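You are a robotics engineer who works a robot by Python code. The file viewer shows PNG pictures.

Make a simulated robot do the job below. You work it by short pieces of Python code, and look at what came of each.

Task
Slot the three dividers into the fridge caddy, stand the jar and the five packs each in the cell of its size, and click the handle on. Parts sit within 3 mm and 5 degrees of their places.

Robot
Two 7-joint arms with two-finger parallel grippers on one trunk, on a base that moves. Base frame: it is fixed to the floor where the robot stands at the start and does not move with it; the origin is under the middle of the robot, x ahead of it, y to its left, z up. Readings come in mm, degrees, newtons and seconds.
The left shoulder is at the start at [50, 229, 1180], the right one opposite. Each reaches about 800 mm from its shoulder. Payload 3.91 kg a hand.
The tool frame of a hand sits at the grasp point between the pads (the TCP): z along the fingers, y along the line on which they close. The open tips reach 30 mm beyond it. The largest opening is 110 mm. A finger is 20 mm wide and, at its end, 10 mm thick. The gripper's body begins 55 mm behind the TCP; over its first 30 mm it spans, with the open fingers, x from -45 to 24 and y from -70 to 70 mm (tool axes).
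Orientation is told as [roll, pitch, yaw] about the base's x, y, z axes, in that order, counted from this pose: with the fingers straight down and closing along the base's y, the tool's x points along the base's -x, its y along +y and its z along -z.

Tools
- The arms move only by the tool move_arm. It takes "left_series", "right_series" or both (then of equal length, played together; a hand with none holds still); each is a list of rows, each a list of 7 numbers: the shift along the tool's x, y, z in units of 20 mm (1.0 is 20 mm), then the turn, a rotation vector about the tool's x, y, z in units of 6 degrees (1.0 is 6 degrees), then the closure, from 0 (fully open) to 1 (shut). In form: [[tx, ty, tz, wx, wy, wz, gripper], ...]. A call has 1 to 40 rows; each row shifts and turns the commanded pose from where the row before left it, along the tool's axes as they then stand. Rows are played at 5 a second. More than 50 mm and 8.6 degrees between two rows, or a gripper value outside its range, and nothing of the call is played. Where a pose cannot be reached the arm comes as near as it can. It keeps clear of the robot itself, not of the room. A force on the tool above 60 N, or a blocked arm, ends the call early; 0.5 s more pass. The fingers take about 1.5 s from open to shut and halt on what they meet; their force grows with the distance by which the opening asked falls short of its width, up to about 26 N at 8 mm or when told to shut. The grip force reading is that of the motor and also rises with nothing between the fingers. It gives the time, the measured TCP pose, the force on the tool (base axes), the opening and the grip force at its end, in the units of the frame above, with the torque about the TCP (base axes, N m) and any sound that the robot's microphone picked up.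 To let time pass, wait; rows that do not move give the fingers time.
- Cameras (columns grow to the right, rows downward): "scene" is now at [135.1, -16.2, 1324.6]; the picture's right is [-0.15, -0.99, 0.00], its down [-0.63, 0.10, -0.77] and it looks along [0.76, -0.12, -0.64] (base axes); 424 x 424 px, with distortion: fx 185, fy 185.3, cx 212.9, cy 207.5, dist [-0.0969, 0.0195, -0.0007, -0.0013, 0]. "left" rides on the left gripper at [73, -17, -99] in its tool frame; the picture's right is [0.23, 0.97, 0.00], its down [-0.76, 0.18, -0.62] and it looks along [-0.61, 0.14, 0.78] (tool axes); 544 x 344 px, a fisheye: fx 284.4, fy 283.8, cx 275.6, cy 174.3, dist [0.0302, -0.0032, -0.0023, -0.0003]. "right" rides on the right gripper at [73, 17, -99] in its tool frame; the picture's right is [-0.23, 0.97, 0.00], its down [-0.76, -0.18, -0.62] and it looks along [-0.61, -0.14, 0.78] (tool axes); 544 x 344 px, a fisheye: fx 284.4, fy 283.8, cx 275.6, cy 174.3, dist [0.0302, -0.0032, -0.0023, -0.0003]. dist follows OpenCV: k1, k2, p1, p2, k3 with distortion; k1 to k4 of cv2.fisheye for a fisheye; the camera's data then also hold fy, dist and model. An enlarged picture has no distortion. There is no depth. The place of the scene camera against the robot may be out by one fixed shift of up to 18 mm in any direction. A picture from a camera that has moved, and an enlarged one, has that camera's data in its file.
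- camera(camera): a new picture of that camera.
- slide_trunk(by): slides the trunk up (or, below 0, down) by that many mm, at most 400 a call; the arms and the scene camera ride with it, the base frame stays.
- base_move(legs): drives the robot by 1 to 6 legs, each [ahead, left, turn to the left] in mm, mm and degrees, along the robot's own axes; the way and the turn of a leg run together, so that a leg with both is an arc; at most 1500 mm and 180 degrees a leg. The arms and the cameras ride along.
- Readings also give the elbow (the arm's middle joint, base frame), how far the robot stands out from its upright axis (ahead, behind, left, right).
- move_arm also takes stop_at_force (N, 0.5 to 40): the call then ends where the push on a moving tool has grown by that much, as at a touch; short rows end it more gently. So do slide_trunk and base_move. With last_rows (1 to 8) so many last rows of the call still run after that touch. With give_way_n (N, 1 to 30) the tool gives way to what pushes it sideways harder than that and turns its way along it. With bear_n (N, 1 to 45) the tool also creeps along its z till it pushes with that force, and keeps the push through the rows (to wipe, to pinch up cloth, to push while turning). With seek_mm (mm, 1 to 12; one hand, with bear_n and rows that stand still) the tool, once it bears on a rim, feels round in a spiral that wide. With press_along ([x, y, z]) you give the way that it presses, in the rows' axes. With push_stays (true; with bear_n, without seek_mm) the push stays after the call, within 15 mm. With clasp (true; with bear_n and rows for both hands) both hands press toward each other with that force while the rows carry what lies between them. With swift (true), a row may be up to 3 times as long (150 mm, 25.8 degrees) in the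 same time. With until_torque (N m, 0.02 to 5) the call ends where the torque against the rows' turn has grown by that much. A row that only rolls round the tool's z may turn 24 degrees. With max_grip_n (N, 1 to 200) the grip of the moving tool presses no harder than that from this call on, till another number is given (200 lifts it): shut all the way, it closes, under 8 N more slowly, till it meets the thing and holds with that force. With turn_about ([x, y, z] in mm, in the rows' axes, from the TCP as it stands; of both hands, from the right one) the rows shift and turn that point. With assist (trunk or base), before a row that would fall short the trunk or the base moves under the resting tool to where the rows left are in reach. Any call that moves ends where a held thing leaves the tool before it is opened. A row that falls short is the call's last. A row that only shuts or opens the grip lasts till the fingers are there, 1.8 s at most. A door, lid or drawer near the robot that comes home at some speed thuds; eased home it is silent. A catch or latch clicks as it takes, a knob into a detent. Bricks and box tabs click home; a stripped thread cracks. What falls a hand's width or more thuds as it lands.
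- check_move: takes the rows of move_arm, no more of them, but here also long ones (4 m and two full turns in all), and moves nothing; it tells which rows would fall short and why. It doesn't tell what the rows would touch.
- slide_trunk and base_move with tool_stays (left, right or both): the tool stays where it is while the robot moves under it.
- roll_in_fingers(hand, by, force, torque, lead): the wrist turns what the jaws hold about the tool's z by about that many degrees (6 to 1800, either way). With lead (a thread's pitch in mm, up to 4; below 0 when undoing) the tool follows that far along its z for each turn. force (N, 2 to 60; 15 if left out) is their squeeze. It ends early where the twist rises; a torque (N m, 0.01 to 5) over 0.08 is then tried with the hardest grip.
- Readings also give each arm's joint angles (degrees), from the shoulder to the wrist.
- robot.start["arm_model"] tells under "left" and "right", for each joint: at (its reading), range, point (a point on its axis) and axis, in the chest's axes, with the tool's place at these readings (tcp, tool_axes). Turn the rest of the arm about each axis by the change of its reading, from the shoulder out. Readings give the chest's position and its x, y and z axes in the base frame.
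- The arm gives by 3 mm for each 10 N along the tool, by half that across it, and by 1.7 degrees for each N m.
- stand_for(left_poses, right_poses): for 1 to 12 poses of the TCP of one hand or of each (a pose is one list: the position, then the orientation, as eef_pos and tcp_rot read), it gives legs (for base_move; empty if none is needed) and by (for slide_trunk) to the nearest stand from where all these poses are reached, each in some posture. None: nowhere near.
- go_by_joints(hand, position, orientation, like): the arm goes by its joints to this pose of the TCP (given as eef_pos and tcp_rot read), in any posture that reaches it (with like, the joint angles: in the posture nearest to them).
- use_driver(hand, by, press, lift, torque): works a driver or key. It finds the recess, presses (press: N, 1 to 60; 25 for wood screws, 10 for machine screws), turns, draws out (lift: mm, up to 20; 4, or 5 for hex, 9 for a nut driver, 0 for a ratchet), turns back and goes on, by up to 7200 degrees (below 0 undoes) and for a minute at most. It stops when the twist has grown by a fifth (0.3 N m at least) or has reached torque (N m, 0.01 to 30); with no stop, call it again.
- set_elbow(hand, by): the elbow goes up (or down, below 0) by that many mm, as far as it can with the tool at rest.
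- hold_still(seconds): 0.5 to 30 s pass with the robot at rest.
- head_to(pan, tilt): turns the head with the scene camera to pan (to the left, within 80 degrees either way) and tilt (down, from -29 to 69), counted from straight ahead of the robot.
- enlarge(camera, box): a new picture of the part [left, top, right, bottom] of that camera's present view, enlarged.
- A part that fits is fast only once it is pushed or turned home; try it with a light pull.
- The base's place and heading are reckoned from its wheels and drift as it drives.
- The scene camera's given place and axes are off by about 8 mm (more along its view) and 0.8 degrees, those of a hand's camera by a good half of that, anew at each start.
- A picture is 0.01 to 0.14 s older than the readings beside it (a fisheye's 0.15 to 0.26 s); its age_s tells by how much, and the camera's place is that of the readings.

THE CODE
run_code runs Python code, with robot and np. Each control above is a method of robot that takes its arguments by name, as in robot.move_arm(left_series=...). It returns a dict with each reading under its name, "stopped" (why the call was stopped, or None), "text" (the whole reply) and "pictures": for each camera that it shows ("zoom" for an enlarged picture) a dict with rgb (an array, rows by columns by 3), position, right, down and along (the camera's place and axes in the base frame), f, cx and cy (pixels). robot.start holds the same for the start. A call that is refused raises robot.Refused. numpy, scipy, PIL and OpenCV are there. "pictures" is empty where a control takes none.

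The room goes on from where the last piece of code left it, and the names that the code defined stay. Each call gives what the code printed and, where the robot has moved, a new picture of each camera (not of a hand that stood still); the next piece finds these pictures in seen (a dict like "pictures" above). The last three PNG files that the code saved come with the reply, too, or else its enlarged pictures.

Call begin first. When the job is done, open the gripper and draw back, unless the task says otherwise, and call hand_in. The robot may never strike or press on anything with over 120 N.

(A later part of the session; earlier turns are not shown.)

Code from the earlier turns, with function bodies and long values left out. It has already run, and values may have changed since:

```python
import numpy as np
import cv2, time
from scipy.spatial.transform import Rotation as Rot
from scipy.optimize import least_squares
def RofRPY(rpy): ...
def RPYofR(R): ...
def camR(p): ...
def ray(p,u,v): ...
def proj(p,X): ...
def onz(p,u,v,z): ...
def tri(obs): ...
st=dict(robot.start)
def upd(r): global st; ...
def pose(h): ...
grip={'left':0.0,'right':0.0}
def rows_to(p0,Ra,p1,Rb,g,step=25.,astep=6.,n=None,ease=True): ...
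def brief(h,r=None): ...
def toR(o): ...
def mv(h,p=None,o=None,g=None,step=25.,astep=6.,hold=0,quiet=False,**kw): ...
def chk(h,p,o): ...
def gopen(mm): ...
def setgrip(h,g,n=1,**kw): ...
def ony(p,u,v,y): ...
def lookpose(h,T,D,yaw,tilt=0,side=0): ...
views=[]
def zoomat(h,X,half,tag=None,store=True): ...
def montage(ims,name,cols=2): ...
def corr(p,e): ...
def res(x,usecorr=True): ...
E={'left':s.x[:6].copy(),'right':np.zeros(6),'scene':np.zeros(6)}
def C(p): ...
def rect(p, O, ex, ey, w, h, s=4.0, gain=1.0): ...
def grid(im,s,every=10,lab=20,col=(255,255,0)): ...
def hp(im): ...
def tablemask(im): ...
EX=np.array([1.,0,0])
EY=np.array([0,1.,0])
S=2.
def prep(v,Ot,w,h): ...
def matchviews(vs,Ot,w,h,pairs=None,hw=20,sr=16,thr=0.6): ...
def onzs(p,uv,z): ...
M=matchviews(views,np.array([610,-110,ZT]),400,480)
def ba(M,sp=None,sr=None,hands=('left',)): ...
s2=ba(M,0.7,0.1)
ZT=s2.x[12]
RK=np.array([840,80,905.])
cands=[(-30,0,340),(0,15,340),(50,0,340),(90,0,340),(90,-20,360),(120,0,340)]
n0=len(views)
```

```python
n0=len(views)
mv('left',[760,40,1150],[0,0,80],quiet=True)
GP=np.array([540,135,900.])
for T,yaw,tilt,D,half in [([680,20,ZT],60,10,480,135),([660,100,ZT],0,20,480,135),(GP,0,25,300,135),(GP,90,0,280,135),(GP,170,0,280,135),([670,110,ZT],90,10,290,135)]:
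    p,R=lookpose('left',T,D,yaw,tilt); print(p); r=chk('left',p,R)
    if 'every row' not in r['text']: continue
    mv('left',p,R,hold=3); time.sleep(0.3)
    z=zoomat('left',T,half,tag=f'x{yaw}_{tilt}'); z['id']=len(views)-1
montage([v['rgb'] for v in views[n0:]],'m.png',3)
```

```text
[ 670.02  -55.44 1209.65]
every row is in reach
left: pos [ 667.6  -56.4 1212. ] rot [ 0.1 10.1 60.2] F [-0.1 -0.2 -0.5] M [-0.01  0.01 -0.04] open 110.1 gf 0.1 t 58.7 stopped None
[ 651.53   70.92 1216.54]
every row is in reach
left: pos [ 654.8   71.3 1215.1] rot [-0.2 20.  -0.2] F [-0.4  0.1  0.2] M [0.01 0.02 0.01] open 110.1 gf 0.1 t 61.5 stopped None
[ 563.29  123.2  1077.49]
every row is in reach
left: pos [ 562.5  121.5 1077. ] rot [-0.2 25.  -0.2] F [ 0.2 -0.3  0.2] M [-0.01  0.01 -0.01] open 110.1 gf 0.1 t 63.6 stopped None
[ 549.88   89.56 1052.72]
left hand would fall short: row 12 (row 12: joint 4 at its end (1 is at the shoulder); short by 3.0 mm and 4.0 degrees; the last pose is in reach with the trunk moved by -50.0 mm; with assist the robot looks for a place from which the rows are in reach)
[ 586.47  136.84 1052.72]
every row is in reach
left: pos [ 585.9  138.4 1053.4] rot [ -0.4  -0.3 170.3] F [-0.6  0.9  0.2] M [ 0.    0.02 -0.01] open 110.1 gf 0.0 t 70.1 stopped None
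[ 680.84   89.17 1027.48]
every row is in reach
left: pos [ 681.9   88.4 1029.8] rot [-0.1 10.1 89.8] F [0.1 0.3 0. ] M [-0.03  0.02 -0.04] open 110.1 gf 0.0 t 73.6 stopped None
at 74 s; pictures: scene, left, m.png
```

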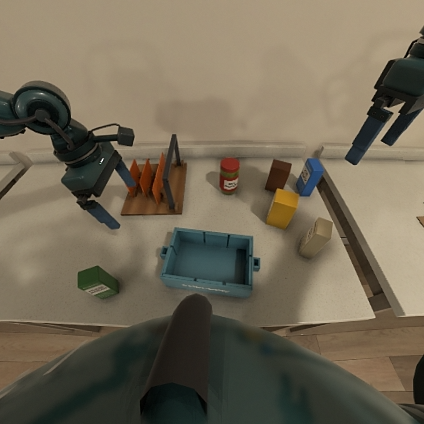

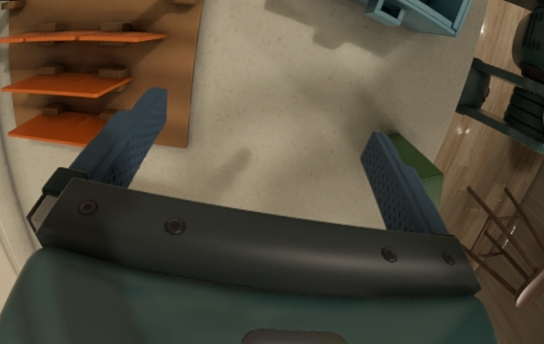

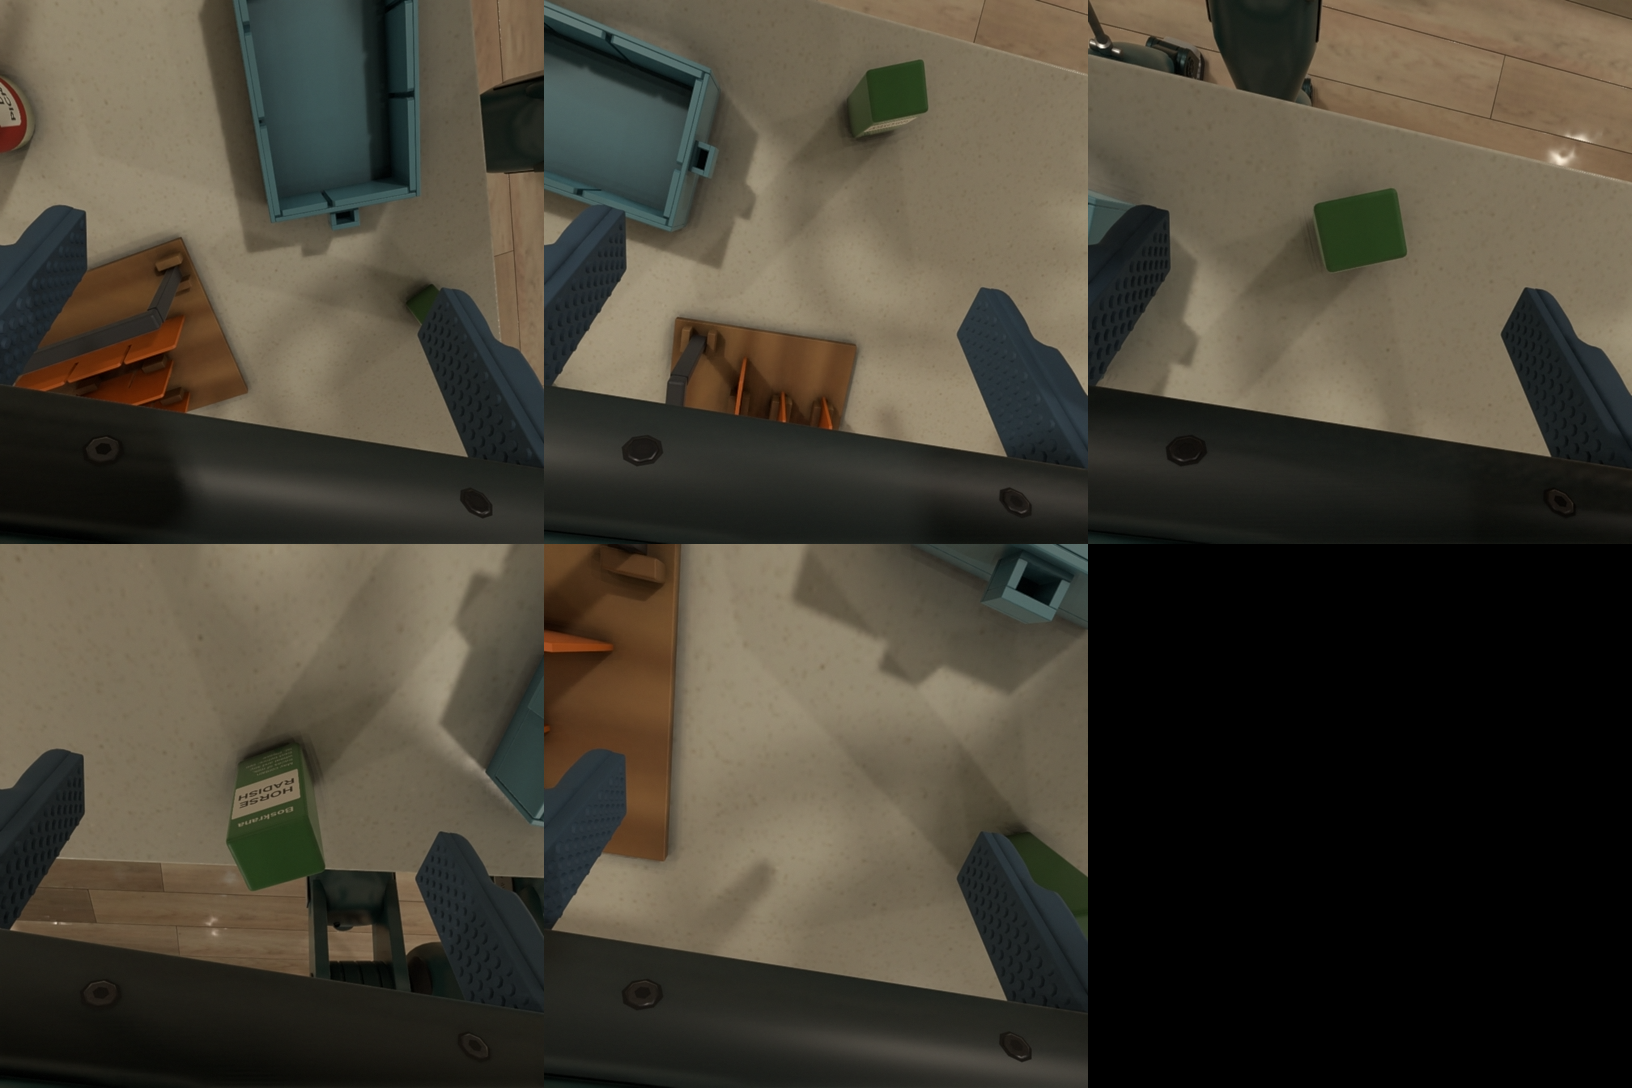

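```python
mv('left',[680,200,1130],[0,0,45])
mv('right',[700,-400,1250],[0,0,0]); print(st['right_joint angles'],st['right_elbow'])
try:
    r=upd(robot.go_by_joints(hand='right',position=[720,-400,1250],orientation=[0,0,0],like=[120,45,-90,100,112,-104,58])); print(r['text'])
except robot.Refused as e: print('refused',e)
```

```text
left: pos [ 678.4  200.7 1126.9] rot [-0.1  0.2 45.1] F [-0.2 -0.1  0.9] M [-0.01 -0.02  0.01] open 110.1 gf 0.1 t 75.7 stopped None
right: pos [ 700.1 -400.  1250.2] rot [ 0.   0.1 -0.1] F [0.2 0.3 0.3] M [0.01 0.01 0.01] open 110.0 gf 0.1 t 77.3 stopped None
[-20.3, 138.4, 39.1, 92.4, 135.2, -95.4, 30.1] [434.0, -535.9, 1399.8]
refused it found no way there; nothing moved
at 77 s; pictures: scene, right, left
```

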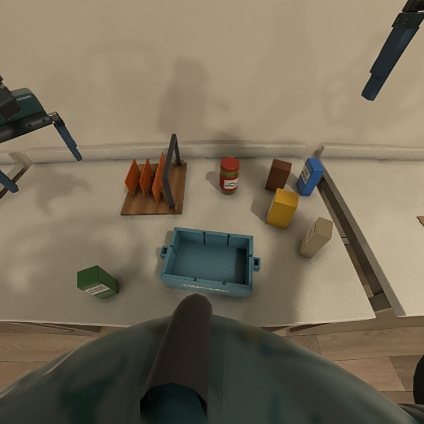

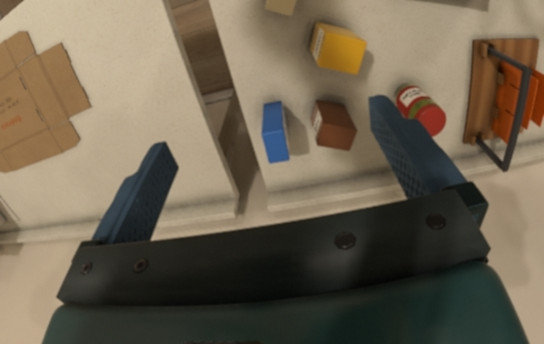

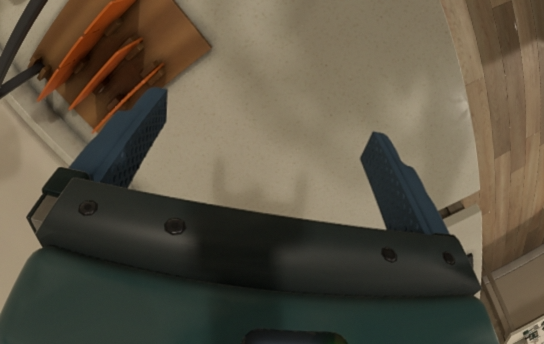

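```python
AM=robot.start['arm_model']
def fk(h,q,full=False):
    m=AM[h]; R=np.eye(3); t=np.zeros(3); pts=[]
    for i in range(7):
        a=np.array(m['axis'][i]); a/=np.linalg.norm(a); p=np.array(m['point'][i]); pts.append(R@p+t)
        Ri=Rot.from_rotvec(a*np.radians(q[i]-m['at'][i])).as_matrix(); t=t+R@(p-Ri@p); R=R@Ri
    c=np.array(st['chest position']); P=R@np.array(m['tcp'])+t+c; Rt=R@np.array(m['tool_axes']).T
    return (P,Rt,np.array(pts)+c) if full else (P,Rt)
def ik(h,P,R,q0,w=0.02,fix=None):
    lo,hi=np.array(AM[h]['range']).T; q0=np.clip(np.array(q0,float),lo+1e-3,hi-1e-3)
    def f(q):
        p,r=fk(h,q); o=np.r_[p-P,np.degrees(Rot.from_matrix(r@R.T).as_rotvec())*3,w*(q-q0)]
        if fix: o=np.r_[o,[(q[i]-v)*3 for i,v in fix.items()]]
        return o
    s=least_squares(f,q0,bounds=(lo,hi)); return s.x,np.linalg.norm(s.fun[:6])
q=st['right_joint angles']; P,R=fk('right',q); print(P,RPYofR(R))
for q in ([-20,100,20,95,135,-95,30],[-20,90,20,95,135,-95,30]):
    print(fk('right',q,True))
for T in ([600,-560,1200],[620,-600,1150],[640,-620,1100]):
    for q0 in ([-20,110,20,95,135,-95,30],[120,70,-90,100,112,-104,58],[60,70,-30,100,112,-104,58],[-10,80,30,100,112,-104,58]):
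        q,e=ik('right',np.array(T),RofRPY([0,0,0]),q0); print(T,q,round(e,1),fk('right',q,True)[2][3])
```

```text
[ 699.73 -397.66 1251.25] [ 0.04  0.02 -0.01]
(array([ 640.35, -511.97, 1073.61]), array([[-0.9 ,  0.4 , -0.19],
       [ 0.23,  0.79,  0.56],
       [ 0.37,  0.46, -0.81]]), array([[ 337.6 , -273.8 , 1179.  ],
       [ 337.6 , -338.2 , 1179.  ],
       [ 343.12, -429.83, 1194.2 ],
       [ 375.97, -642.31, 1229.45],
       [ 473.88, -647.88, 1230.91],
       [ 675.66, -618.37, 1227.02],
       [ 665.41, -587.56, 1182.62]]))
(array([ 630.01, -510.11, 1045.19]), array([[-0.89,  0.44, -0.15],
       [ 0.22,  0.68,  0.69],
       [ 0.41,  0.58, -0.7 ]]), array([[ 337.6 , -273.8 , 1179.  ],
       [ 337.6 , -338.2 , 1179.  ],
       [ 337.59, -431.25, 1179.02],
       [ 357.59, -648.2 , 1178.96],
       [ 454.99, -659.74, 1179.02],
       [ 658.18, -642.02, 1179.  ],
       [ 650.  , -603.83, 1140.28]]))
[600, -560, 1200] [  10.38  102.8    19.89  104.99  111.93 -115.     21.01] 0.0 [ 342.55 -639.   1256.42]
[600, -560, 1200] [ 170.     78.75 -139.66  103.28  109.79 -115.     22.9 ] 23.3 [ 365.36 -639.71 1248.4 ]
[600, -560, 1200] [  16.85  110.37    7.44  105.    116.56 -107.68   17.48] 0.0 [ 324.61 -627.93 1290.3 ]
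[600, -560, 1200] [  10.38  102.79   19.89  104.99  111.93 -115.     21.02] 0.0 [ 342.55 -639.   1256.4 ]
[620, -600, 1150] [ 16.42 112.59  -5.72 101.4  113.7  -96.69   8.39] 0.0 [ 323.55 -625.19 1297.04]
[620, -600, 1150] [  17.63  106.81   -1.93  101.42  109.35 -102.23   10.61] 0.1 [ 329.7  -635.16 1269.82]
[620, -600, 1150] [  17.59  102.29    1.95  101.41  106.04 -106.68   12.08] 0.0 [ 336.52 -640.96 1248.51]
[620, -600, 1150] [   6.34   94.12   20.16  101.4   100.04 -115.     14.14] 0.0 [ 353.05 -646.9  1210.03]
[640, -620, 1100] [  9.15 111.49  -8.28  98.64 111.19 -88.31   5.03] 0.0 [ 339.5  -627.71 1291.59]
[640, -620, 1100] [ 115.13   89.48  -95.02   98.65   93.38 -109.84    9.75] 0.0 [ 358.95 -648.   1187.03]
[640, -620, 1100] [  55.41   89.09  -34.61   98.65   92.72 -110.65    9.8 ] 0.0 [ 360.35 -647.97 1183.27]
[640, -620, 1100] [ -10.21   91.04   29.56   98.65   94.08 -108.96    9.69] 0.0 [ 357.47 -647.97 1191.14]
at 77 s; pictures: none, as the robot has not moved
```

```python
r=chk('right',[640,-620,1100],[0,0,0])
mv('right',[640,-620,1100],[0,0,0]); print(st['right_joint angles'],st['right_elbow'])
try:
    r=upd(robot.go_by_joints(hand='right',position=[640,-620,1100],orientation=[0,0,0],like=[115,89,-95,98.6,93,-110,10])); brief('right',r); print(st['right_joint angles'],st['right_elbow'])
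except robot.Refused as e: print('refused',e)
```

```text
every row is in reach
right: pos [ 639.1 -619.  1098.9] rot [0.3 0.  0. ] F [ 0.7 -0.2 -0.5] M [ 0.   -0.03  0.  ] open 110.0 gf 0.1 t 80.0 stopped None
[4.8, 91.6, 13.8, 99.2, 95.0, -108.0, 10.0] [355.3, -647.1, 1193.1]
right: pos [ 639.2 -620.7 1099.4] rot [ 0.2 -0.1 -0.2] F [ 0.5 -0.5  0. ] M [ 0.02  0.04 -0.02] open 110.0 gf 0.1 t 84.3 stopped None
[25.4, 88.8, -5.4, 99.2, 92.4, -109.8, 10.1] [359.0, -649.5, 1185.5]
at 84 s; pictures: scene, right
```

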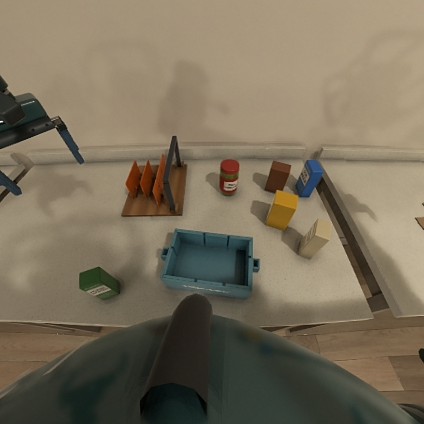

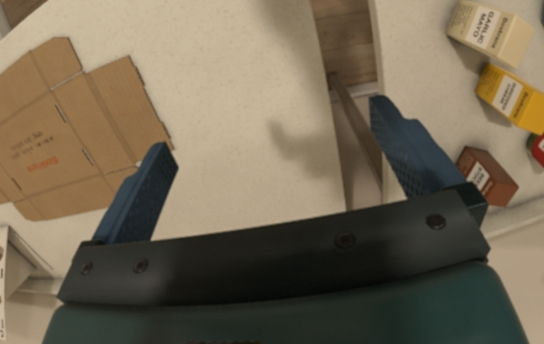

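```python
T=np.array([700,-520,1100.])
q,e=ik('right',T,RofRPY([0,0,0]),[100,65,-85,100,100,-105,20]); print(q,e,fk('right',q,True)[2][3])
q0=np.array(st['right_joint angles'])
for a in np.linspace(0,1,6): P,R,pts=fk('right',q0+(q-q0)*a,True); print(P,RPYofR(R),pts[3])
try:
    r=upd(robot.go_by_joints(hand='right',position=list(T),orientation=[0,0,0],like=list(q))); brief('right',r); print(st['right_joint angles'],st['right_elbow'])
except robot.Refused as e: print('refused',e)
chk('right',[855,-165,1000],[0,0,0]); chk('right',[850,-325,960],[0,0,0])
```

```text
[ 101.48   75.2   -84.5   101.19   96.28 -105.69   27.01] 0.0017723049630801924 [ 434.21 -633.12 1206.73]
[ 640.94 -618.9  1099.23] [ 0.22 -0.09 -0.12] [ 359.69 -648.39 1186.23]
[ 651.71 -600.26 1087.25] [ 2.84 -0.07 -0.83] [ 370.76 -647.27 1175.82]
[ 665.48 -577.67 1081.32] [ 4.35  0.04 -0.64] [ 386.64 -645.02 1171.61]
[ 679.51 -554.45 1081.93] [ 4.42  0.15 -0.05] [ 404.6  -641.77 1175.19]
[ 691.53 -534.12 1088.51] [2.94 0.17 0.36] [ 421.51 -637.72 1187.1 ]
[ 700. -520. 1100.] [0. 0. 0.] [ 434.21 -633.12 1206.73]
right: pos [ 701.2 -520.7 1100.2] rot [ 0.2 -0.2  0.2] F [-0.8  0.6  0.7] M [-0.01  0.    0.01] open 110.0 gf 0.1 t 87.5 stopped None
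[94.3, 74.8, -76.5, 101.2, 94.7, -107.0, 26.9] [438.5, -632.6, 1199.6]
every row is in reach
every row is in reach
at 88 s; pictures: scene, right
```

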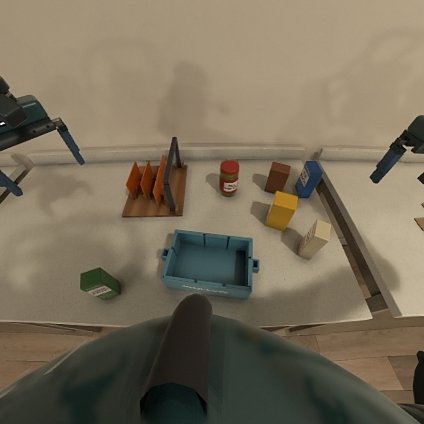

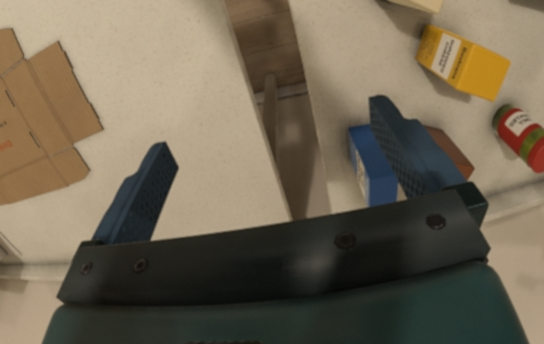

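```python
n0=len(views)
def survey(h,lst):
    for T,yaw,tilt,D,half in lst:
        p,R=lookpose(h,T,D,yaw,tilt); p0,Ra=pose(h)
        r=robot.check_move(**{h+'_series':rows_to(p0,Ra,p,R,grip[h],40,8)})
        if 'every row' not in r['text']: print('skip',T,yaw,tilt,r['text']); continue
        mv(h,p,R,hold=3,step=35,astep=8); time.sleep(0.3)
        z=zoomat(h,T,half,tag=f'{h}{T}{yaw}_{tilt}'); z['id']=len(views)-1; print('  view',z['id'])
survey('right',[([660,-340,920],0,20,320,135),([820,-370,920],0,15,320,135),([820,-370,920],80,0,320,135),([660,-340,920],90,0,320,135),([660,-340,920],170,0,320,135),([660,-340,920],-80,0,320,135),([820,-370,920],-80,0,320,135),([820,-180,920],-60,0,320,135),([820,-180,920],0,10,320,135)])
montage([v['rgb'] for v in views[n0:]],'m.png',3)
```

```text
right: pos [ 663.4 -325.2 1119.9] rot [-0.5 20.  -0.4] F [0.  0.6 0.3] M [ 0.    0.01 -0.01] open 110.0 gf 0.0 t 89.4 stopped None
  view 18
right: pos [ 811.2 -358.5 1114.3] rot [ 0.4 15.4  0.3] F [ 1.2 -0.8  0.5] M [-0.01  0.01 -0.03] open 110.0 gf 0.0 t 91.1 stopped None
  view 19
right: pos [ 795.5 -427.6 1111.2] rot [-0.5  0.1 79.9] F [-0.7  0.2 -0.3] M [0.   0.02 0.  ] open 110.0 gf 0.0 t 94.0 stopped None
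  view 20
right: pos [ 643.6 -402.1 1108.9] rot [ 0.5  0.2 89.6] F [0.1 0.  0.3] M [ 0.01  0.   -0.01] open 110.0 gf 0.1 t 95.7 stopped None
  view 21
right: pos [ 722.  -364.8 1108.5] rot [ -0.1   0.1 170.3] F [ 0.2 -0.4  0.9] M [ 0.05 -0.05  0.  ] open 110.0 gf 0.1 t 98.6 stopped None
  view 22
skip [660, -340, 920] -80 0 right hand would fall short: row 10, 11, 12, 13, 14 (row 10: joint 6, 7 at its end (1 is at the shoulder); short by 6.0 mm and 8.0 degrees; another posture of the arm reaches the last pose; with assist the robot looks for a place from which the rows are in reach)
skip [820, -370, 920] -80 0 right hand would fall short: row 8, 9, 10, 11, 12, 13, 14 (row 8: joint 7 at its end (1 is at the shoulder); short by 9.0 mm and 8.0 degrees; another posture of the arm reaches the last pose; with assist the robot looks for a place from which the rows are in reach)
skip [820, -180, 920] -60 0 right hand would fall short: row 9, 10, 11, 12, 13, 14, 15, 16, 17 (row 9: joint 7 at its end (1 is at the shoulder); short by 8.0 mm and 4.0 degrees; another posture of the arm reaches the last pose; with assist the robot looks for a place from which the rows are in reach)
right: pos [ 790.  -164.8 1118.7] rot [0.2 9.9 0.1] F [0.  0.  0.5] M [ 0.01 -0.03  0.  ] open 110.0 gf 0.0 t 103.7 stopped None
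  view 23
at 104 s; pictures: scene, right, m.png
```

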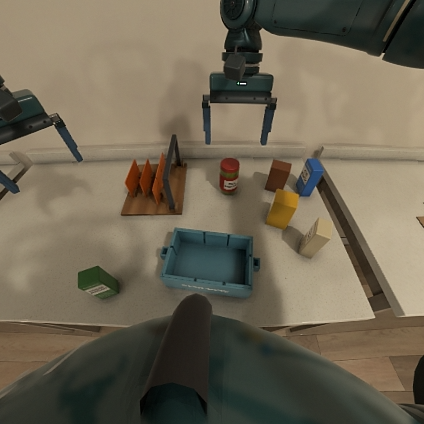

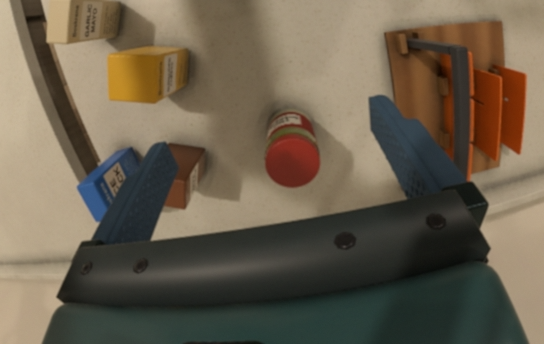

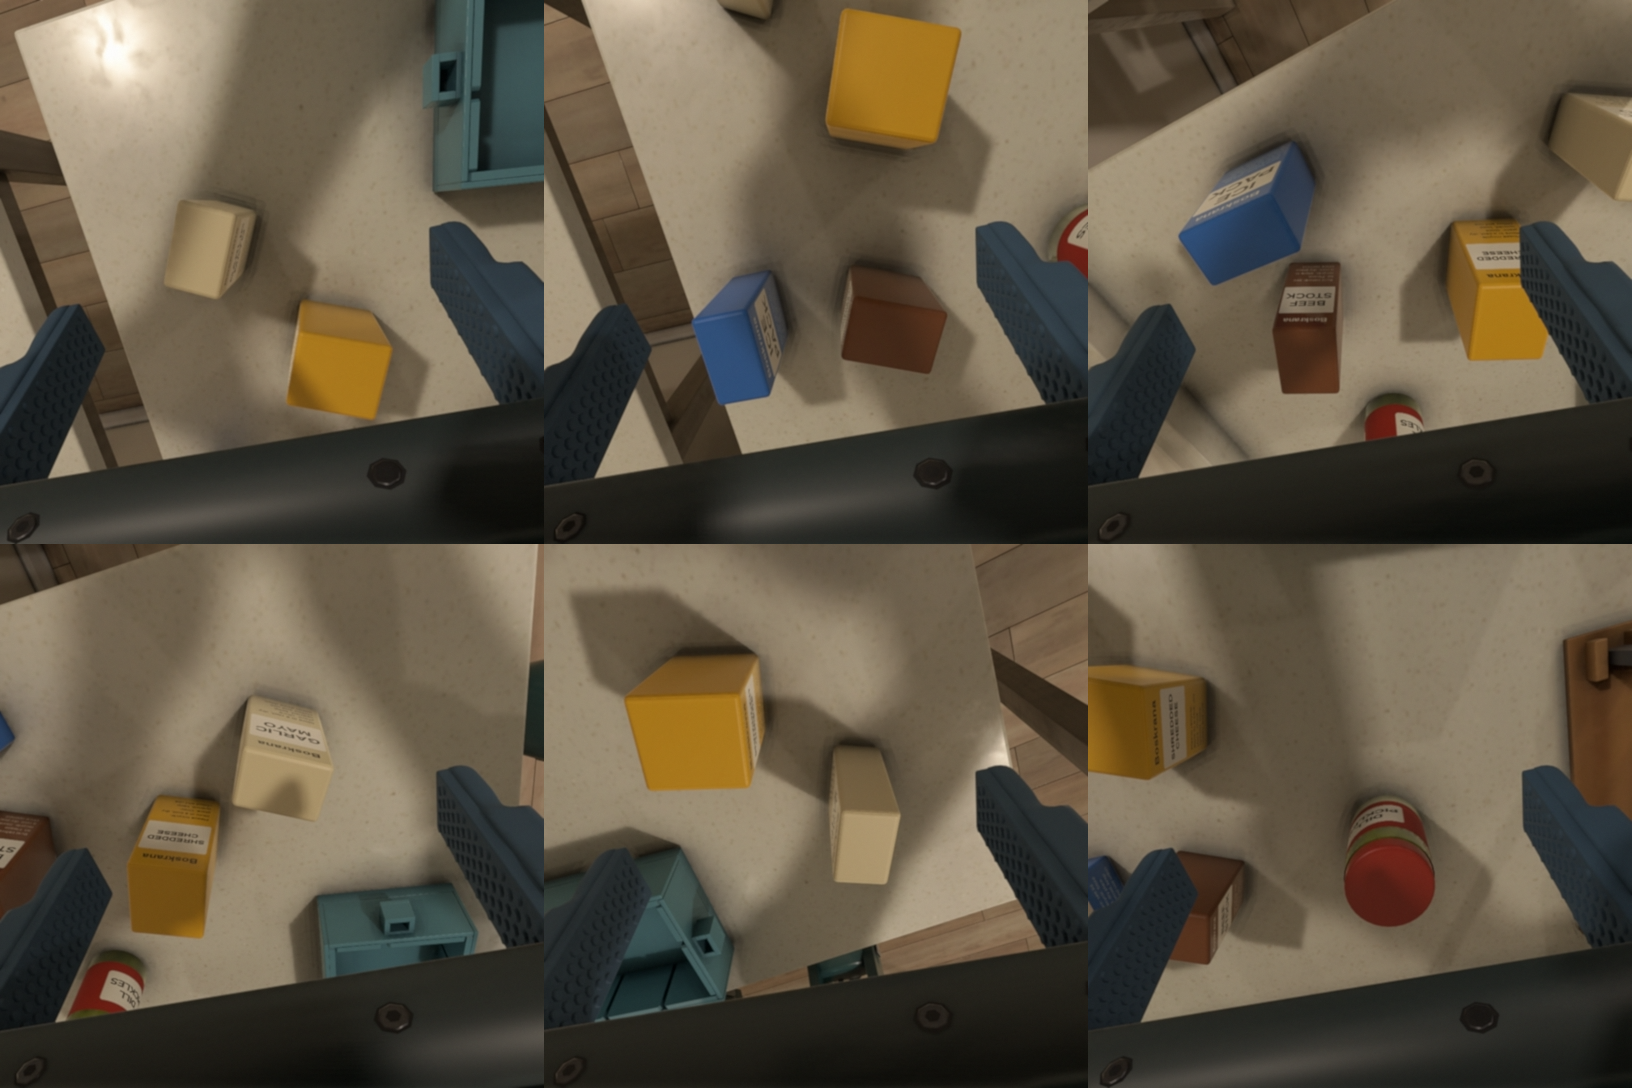

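```python
n0=len(views)
survey('right',[([820,-200,920],-70,0,320,135),([820,-370,920],-70,0,320,135),([660,-340,920],-70,0,320,135),([640,-160,880],-70,0,340,135),([640,-140,880],0,10,440,135),([620,-130,880],80,0,340,135),([700,-130,880],160,0,330,135),([820,-170,920],90,0,320,135)])
montage([v['rgb'] for v in views[n0:]],'m.png',3)
```

```text
right: pos [ 811.8 -136.4 1107.5] rot [ -0.2   0.  -70. ] F [-0.5  1.   0.5] M [ 0.    0.02 -0.01] open 110.0 gf 0.1 t 106.2 stopped None
  view 24
right: pos [ 811.  -307.2 1107.5] rot [  0.    0.2 -69.9] F [ 0.5  0.4 -1.3] M [ 0.    0.01 -0.02] open 110.0 gf 0.1 t 108.1 stopped None
  view 25
right: pos [ 651.4 -275.3 1107.6] rot [  0.2   0.  -70.4] F [-0.8  0.3 -1. ] M [-0.02  0.    0.03] open 110.0 gf 0.0 t 109.8 stopped None
  view 26
right: pos [ 627.5  -89.2 1086.8] rot [  0.1  -0.1 -69.8] F [-0.2 -1.1  0.8] M [0.02 0.04 0.01] open 110.0 gf 0.0 t 111.8 stopped None
  view 27
right: pos [ 584.  -114.4 1193.5] rot [-0.2 10.  -0.2] F [-0.7 -0.1 -0.1] M [-0.02  0.03  0.01] open 110.0 gf 0.0 t 114.2 stopped None
  view 28
right: pos [ 593.4 -197.3 1086.8] rot [ 0.3 -0.2 80.2] F [-0.5 -0.8  0.3] M [-0.02  0.    0.02] open 110.0 gf 0.1 t 117.1 stopped None
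  view 29
right: pos [ 756.5 -168.  1074.5] rot [  0.1   0.2 160.1] F [-0.2  0.6 -0.5] M [-0.05  0.07  0.02] open 110.0 gf 0.0 t 119.8 stopped None
  view 30
right: pos [ 803.7 -230.6 1110.4] rot [ 0.3 -0.2 89.9] F [-0.5  0.5  0.9] M [ 0.04 -0.03  0.  ] open 110.0 gf 0.1 t 122.3 stopped None
  view 31
at 122 s; pictures: scene, right, m.png
```

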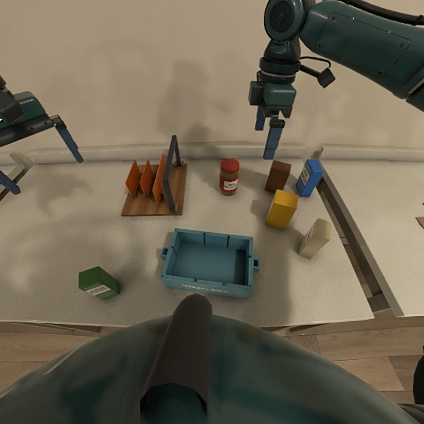

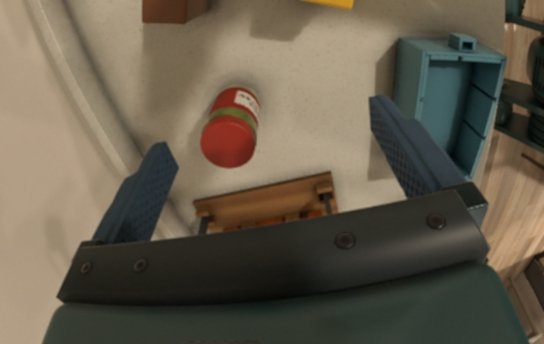

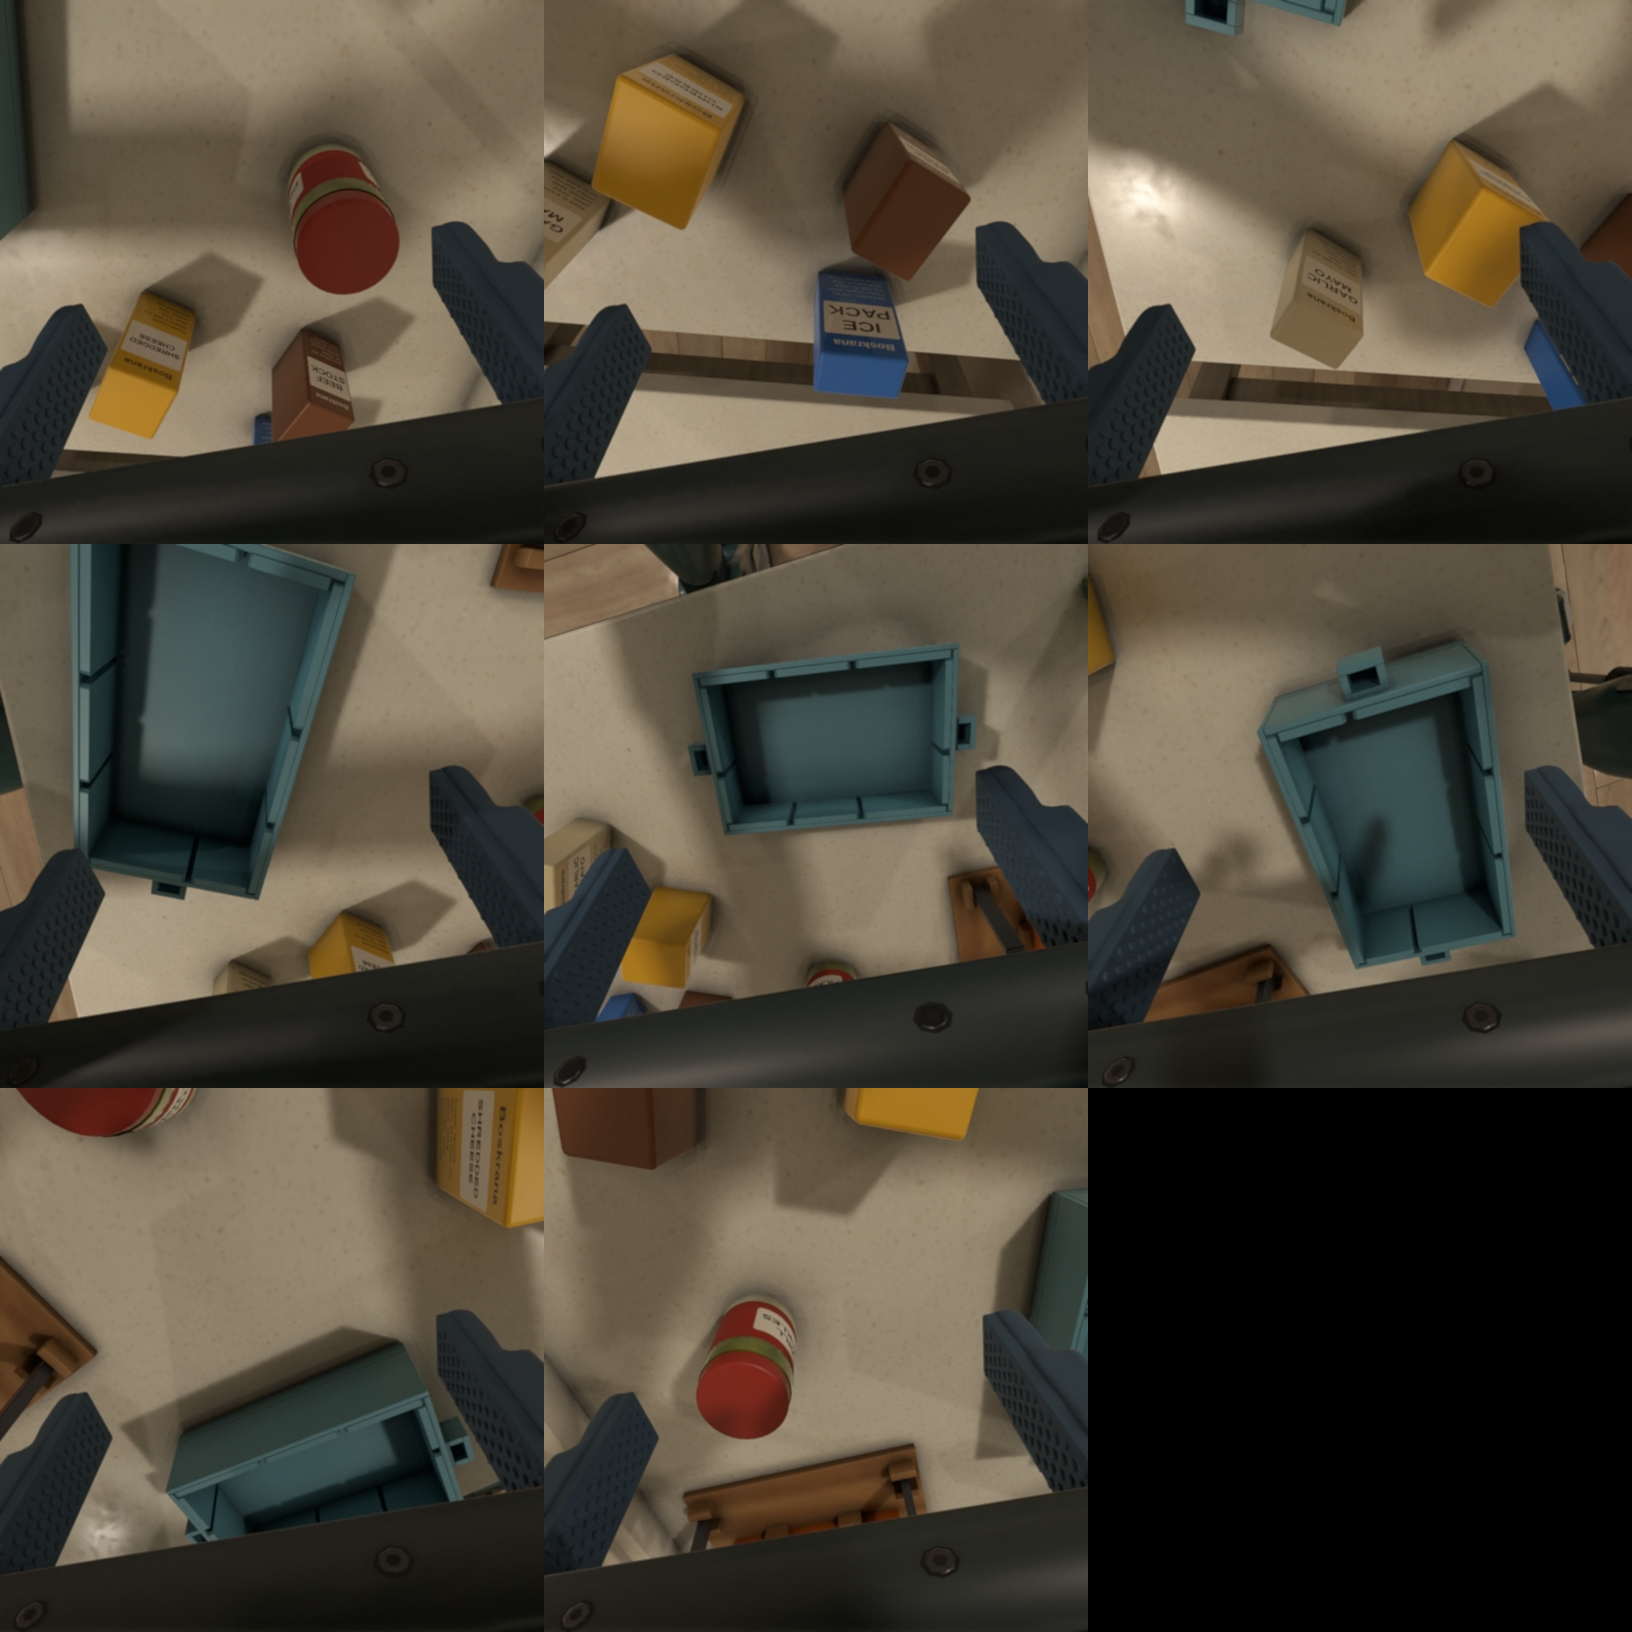

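```python
mv('right',[700,-380,1150],[0,0,0],step=35,astep=8)
t0=time.time()
def tablemask(im):
    f=cv2.GaussianBlur(im,(0,0),1.5).astype(float)+1; r,g,b=f[...,0],f[...,1],f[...,2]
    m=(r/g>1.02)&(r/g<1.19)&(g/b>1.08)&(g/b<1.42)&(g>58)
    return cv2.erode(m.astype(np.uint8),np.ones((9,9),np.uint8))>0
OT=np.array([710,-100,ZT])
M=matchviews(views,OT,480,800,sr=30,thr=0.62)
print(len(M),sum(len(m[2]) for m in M),time.time()-t0)
M2=[]
for a,b,ua,ub,loc in M:
    d=(loc[:,1]-loc[:,0])[:,:2]; ok=np.linalg.norm(d-np.median(d,0),axis=1)<3.5
    if ok.sum()>=5:
        idx=np.where(ok)[0]; idx=idx[np.linspace(0,len(idx)-1,min(len(idx),24)).astype(int)]
        M2.append((a,b,ua[idx],ub[idx],loc[idx]))
print(len(M2),sum(len(m[2]) for m in M2))
cnt=np.zeros(len(views),int)
for m in M2: cnt[m[0]['id']]+=len(m[2]); cnt[m[1]['id']]+=len(m[2])
print(cnt)
```

```text
right: pos [ 699.9 -379.4 1151.5] rot [ 0.  -0.6 -0.1] F [-0.3 -1.2  0. ] M [-0.04  0.01  0.03] open 110.0 gf 0.1 t 125.1 stopped None
344 14298 20.408140659332275
338 6506
[330 298 306 242 283 552 629 496 307 347 227 357 364 617 475 267 255 344 366 302 367 471 403 547 473 216 378 514 596 555 542 586]
at 125 s; pictures: scene, right
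```

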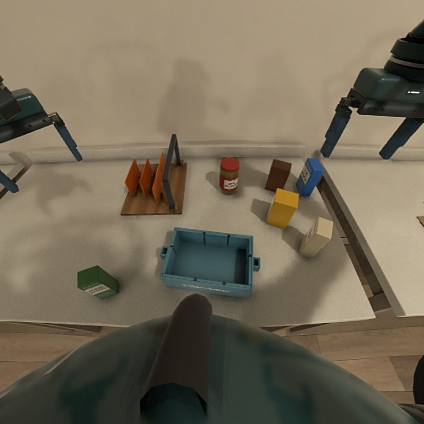

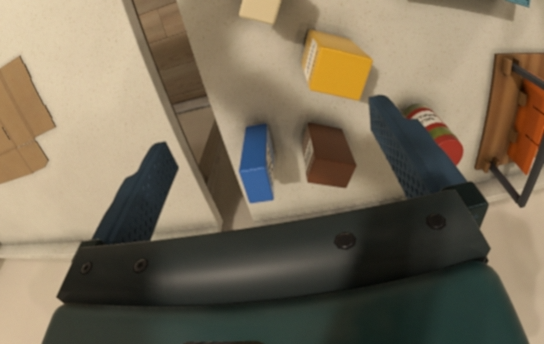

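```python
def ba2(M,sp=0.6,sr=0.08):
    N=len(views)
    ia=np.concatenate([[m[0]['id']]*len(m[2]) for m in M]); ib=np.concatenate([[m[1]['id']]*len(m[2]) for m in M])
    def nrm(p,uv): return np.c_[(uv[:,0]-p['cx'])/p['f'],(uv[:,1]-p['cy'])/p['f'],np.ones(len(uv))]
    na=np.concatenate([nrm(m[0],m[2]) for m in M]); nb=np.concatenate([nrm(m[1],m[3]) for m in M])
    Rs=np.array([camR(v) for v in views]); Ps=np.array([v['position'] for v in views]); hi=np.array([v['hand']=='right' for v in views]).astype(int)
    def cams(x):
        e=x[:12].reshape(2,6); d=x[13:].reshape(-1,6)
        Re=Rot.from_rotvec(np.radians(e[:,3:])).as_matrix()
        P=Ps+np.einsum('nij,nj->ni',Rs,e[hi,:3])+d[:,:3]; R=Rot.from_rotvec(np.radians(d[:,3:])).as_matrix()@Rs@Re[hi]
        return P,R
    def rr(x):
        P,R=cams(x); z=x[12]
        da=np.einsum('nij,nj->ni',R[ia],na); db=np.einsum('nij,nj->ni',R[ib],nb)
        return ((P[ia]+da*((z-P[ia,2])/da[:,2])[:,None])-(P[ib]+db*((z-P[ib,2])/db[:,2])[:,None]))[:,:2]
    x=np.r_[E['left'],E['right'],ZT,np.zeros(6*N)]
    ps=np.r_[[5,5,5,.6,.6,.6]*2,1e6,([sp]*3+[sr]*3)*N]; pm=np.zeros(len(x)); pm[12]=ZT
    for it,sc in enumerate([5,2,1,0.5,0.3,0.25,0.25]):
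        r=rr(x); w=np.repeat(1/np.sqrt(1+(np.linalg.norm(r,axis=1)/sc)**2),2)/0.3
        J=np.array([(rr(x+np.eye(len(x))[k]*1e-4)-r).ravel()/1e-4 for k in range(len(x))]).T*w[:,None]
        H=J.T@J+np.diag(1/ps**2); x=x-np.linalg.solve(H,J.T@(r.ravel()*w)+(x-pm)/ps**2)
    r=rr(x); sd=np.sqrt(np.diag(np.linalg.inv(H)))
    print('e',x[:12],'z',x[12],'med',np.median(abs(r)),'p95',np.percentile(abs(r),95),'\nsd',sd[:13]); print('noise',x[13:].reshape(-1,6).std(0))
    return x,cams(x)
t0=time.time(); xb,(Pb,Rb)=ba2(M2); print(time.time()-t0); print(np.c_[np.arange(len(views)),xb[13:].reshape(-1,6)])
```

```text
e [ 1.87  4.06 -1.41 -0.45  0.37  0.27  4.42  0.75 -0.02  0.42  0.26  0.31] z 859.6471268134713 med 0.06168077471642164 p95 0.2135028764505158 
sd [0.17 0.41 0.63 0.02 0.03 0.04 0.19 0.46 0.61 0.02 0.03 0.04 0.76]
noise [0.6  0.69 0.58 0.06 0.06 0.09]
2.896489381790161
[[ 0.    0.11 -0.21  0.83 -0.01  0.04 -0.08]
 [ 1.    0.03 -0.23 -0.55 -0.04  0.03  0.07]
 [ 2.   -0.11 -0.6  -0.62  0.02  0.05  0.1 ]
 [ 3.    0.1   0.56 -0.26  0.    0.04  0.05]
 [ 4.   -1.62 -0.67  0.13  0.02  0.04  0.03]
 [ 5.   -0.99 -0.7   0.88  0.03  0.12 -0.09]
 [ 6.   -0.27  0.12 -0.22 -0.05 -0.02 -0.11]
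 [ 7.   -0.41  0.32 -0.3   0.02  0.05 -0.07]
 [ 8.   -0.46  0.18  1.06 -0.04 -0.    0.01]
 [ 9.   -0.88 -1.05  0.17 -0.13  0.07 -0.06]
 [10.   -0.56  0.24 -0.12 -0.02  0.02 -0.03]
 [11.   -0.7  -1.33  0.11 -0.13 -0.    0.04]
 [12.   -0.51  0.93 -0.1   0.1  -0.02  0.07]
 [13.   -0.28  0.72 -1.05  0.06 -0.07 -0.06]
 [14.    0.38 -0.54 -0.88  0.12  0.08  0.02]
 [15.    0.4  -0.62  0.38  0.03 -0.04  0.04]
 [16.    0.41  1.9   0.57  0.07  0.07  0.12]
 [17.   -0.47  0.61  0.36  0.04  0.02 -0.08]
 [18.    0.04  0.18 -0.4  -0.03  0.01 -0.05]
 [19.    0.25 -0.09 -0.37 -0.01  0.02 -0.1 ]
 [20.   -0.01 -0.23 -0.1   0.07 -0.08  0.2 ]
 [21.   -0.01  0.61  0.37 -0.01 -0.02 -0.03]
 [22.   -0.12  0.33 -1.14 -0.04 -0.11 -0.16]
 [23.    0.51  0.08  0.48 -0.08 -0.03 -0.1 ]
 [24.    1.15 -0.85 -0.07  0.12  0.04 -0.05]
 [25.    0.48  0.32  0.58  0.04  0.01  0.12]
 [26.    0.44  0.99  0.7  -0.1  -0.17  0.04]
 [27.   -0.15  0.5  -0.4   0.03 -0.05 -0.09]
 [28.    1.08 -0.22  0.47  0.08  0.02  0.1 ]
 [29.    0.74 -0.21 -1.11  0.01 -0.1   0.11]
 [30.    1.01  0.16  0.53  0.01  0.02  0.16]
 [31.    0.43 -1.2   0.08  0.04 -0.01 -0.15]]
at 125 s; pictures: none, as the robot has not moved
```

```python
E['left']=xb[:6].copy(); E['right']=xb[6:12].copy(); ZT=xb[12]
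for k,v in enumerate(views): v['ref']=(Pb[k],Rb[k])
def C(p):
    if 'ref' in p:
        q=dict(p); q['position']=p['ref'][0]; q['right'],q['down'],q['along']=p['ref'][1].T; return q
    return corr(p,E[p['hand']])
HE={}
for h in ('left','right'):
    vs=[v for v in views if v['hand']==h]
    t=np.array([v['tcp'][1].T@(v['position']-v['tcp'][0]) for v in vs]); Rm=Rot.from_matrix([v['tcp'][1].T@camR(v) for v in vs]).mean()
    t2=np.array([v['tcp'][1].T@(v['ref'][0]-v['tcp'][0]) for v in vs])
    Rn=Rm.as_matrix(); tn=t.mean(0); print(h,tn,t.std(0),t2.mean(0),t2.std(0),Rn.T)
    HE[h]=(tn+Rn@E[h][:3],Rn@Rot.from_rotvec(np.radians(E[h][3:])).as_matrix()); print(HE[h])
V=lambda i:C(views[i])
tops=dict(yellow=tri([(V(19),349,76),(V(22),147,198),(V(18),339,372)]),cream=tri([(V(18),199,249),(V(21),283,244),(V(22),321,303)]),
 brown=tri([(V(19),348,335),(V(20),219,364),(V(25),364,220)]),blue=tri([(V(19),193,358),(V(20),153,241),(V(25),317,378)]),
 jar=tri([(V(23),301,338),(V(24),348,243),(V(31),199,313)]),green=tri([(V(15),272,230),(V(14),353,89),(V(16),275,313)]))
for k,v in tops.items(): print(k,v)
best=dict(yellow=(19,22),cream=(18,22),brown=(19,25),blue=(19,20),jar=(23,24),green=(15,16))
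montage([grid(rect(V(i),tops[k][0],-EY,-EX,90,90,4.5,1.3),4.5) for k in best for i in best[k]],'m.png',4)
```

```text
left [ 72.91 -17.46 -97.6 ] [0.96 0.92 0.83] [  71.1   -15.11 -101.24] [0.57 0.65 0.74] [[ 0.23  0.97  0.  ]
 [-0.76  0.18 -0.62]
 [-0.61  0.14  0.78]]
(array([  71.1 ,  -15.12, -101.24]), array([[ 0.23, -0.76, -0.61],
       [ 0.97,  0.17,  0.15],
       [-0.01, -0.63,  0.78]]))
right [  73.8    17.26 -100.28] [0.71 0.86 0.72] [  72.24   21.45 -100.76] [0.49 0.82 0.63] [[-0.23  0.97  0.  ]
 [-0.76 -0.18 -0.62]
 [-0.61 -0.14  0.78]]
(array([  72.24,   21.44, -100.76]), array([[-0.23, -0.76, -0.6 ],
       [ 0.97, -0.18, -0.14],
       [-0.01, -0.62,  0.79]]))
yellow (array([ 735.15, -303.51,  956.89]), [0.9, 0.6, 0.3])
cream (array([ 641.83, -369.17,  967.23]), [0.6, 1.1, 1.1])
brown (array([ 872.68, -323.75,  956.53]), [1.6, 1.3, 1.3])
blue (array([ 861.7 , -422.91,  973.18]), [2.7, 1.6, 2.3])
jar (array([ 863.9 , -163.9 ,  965.12]), [1.7, 0.7, 1.1])
green (array([531.23, 130.48, 958.24]), [0.6, 0.6, 0.9])
at 125 s; pictures: m.png
```

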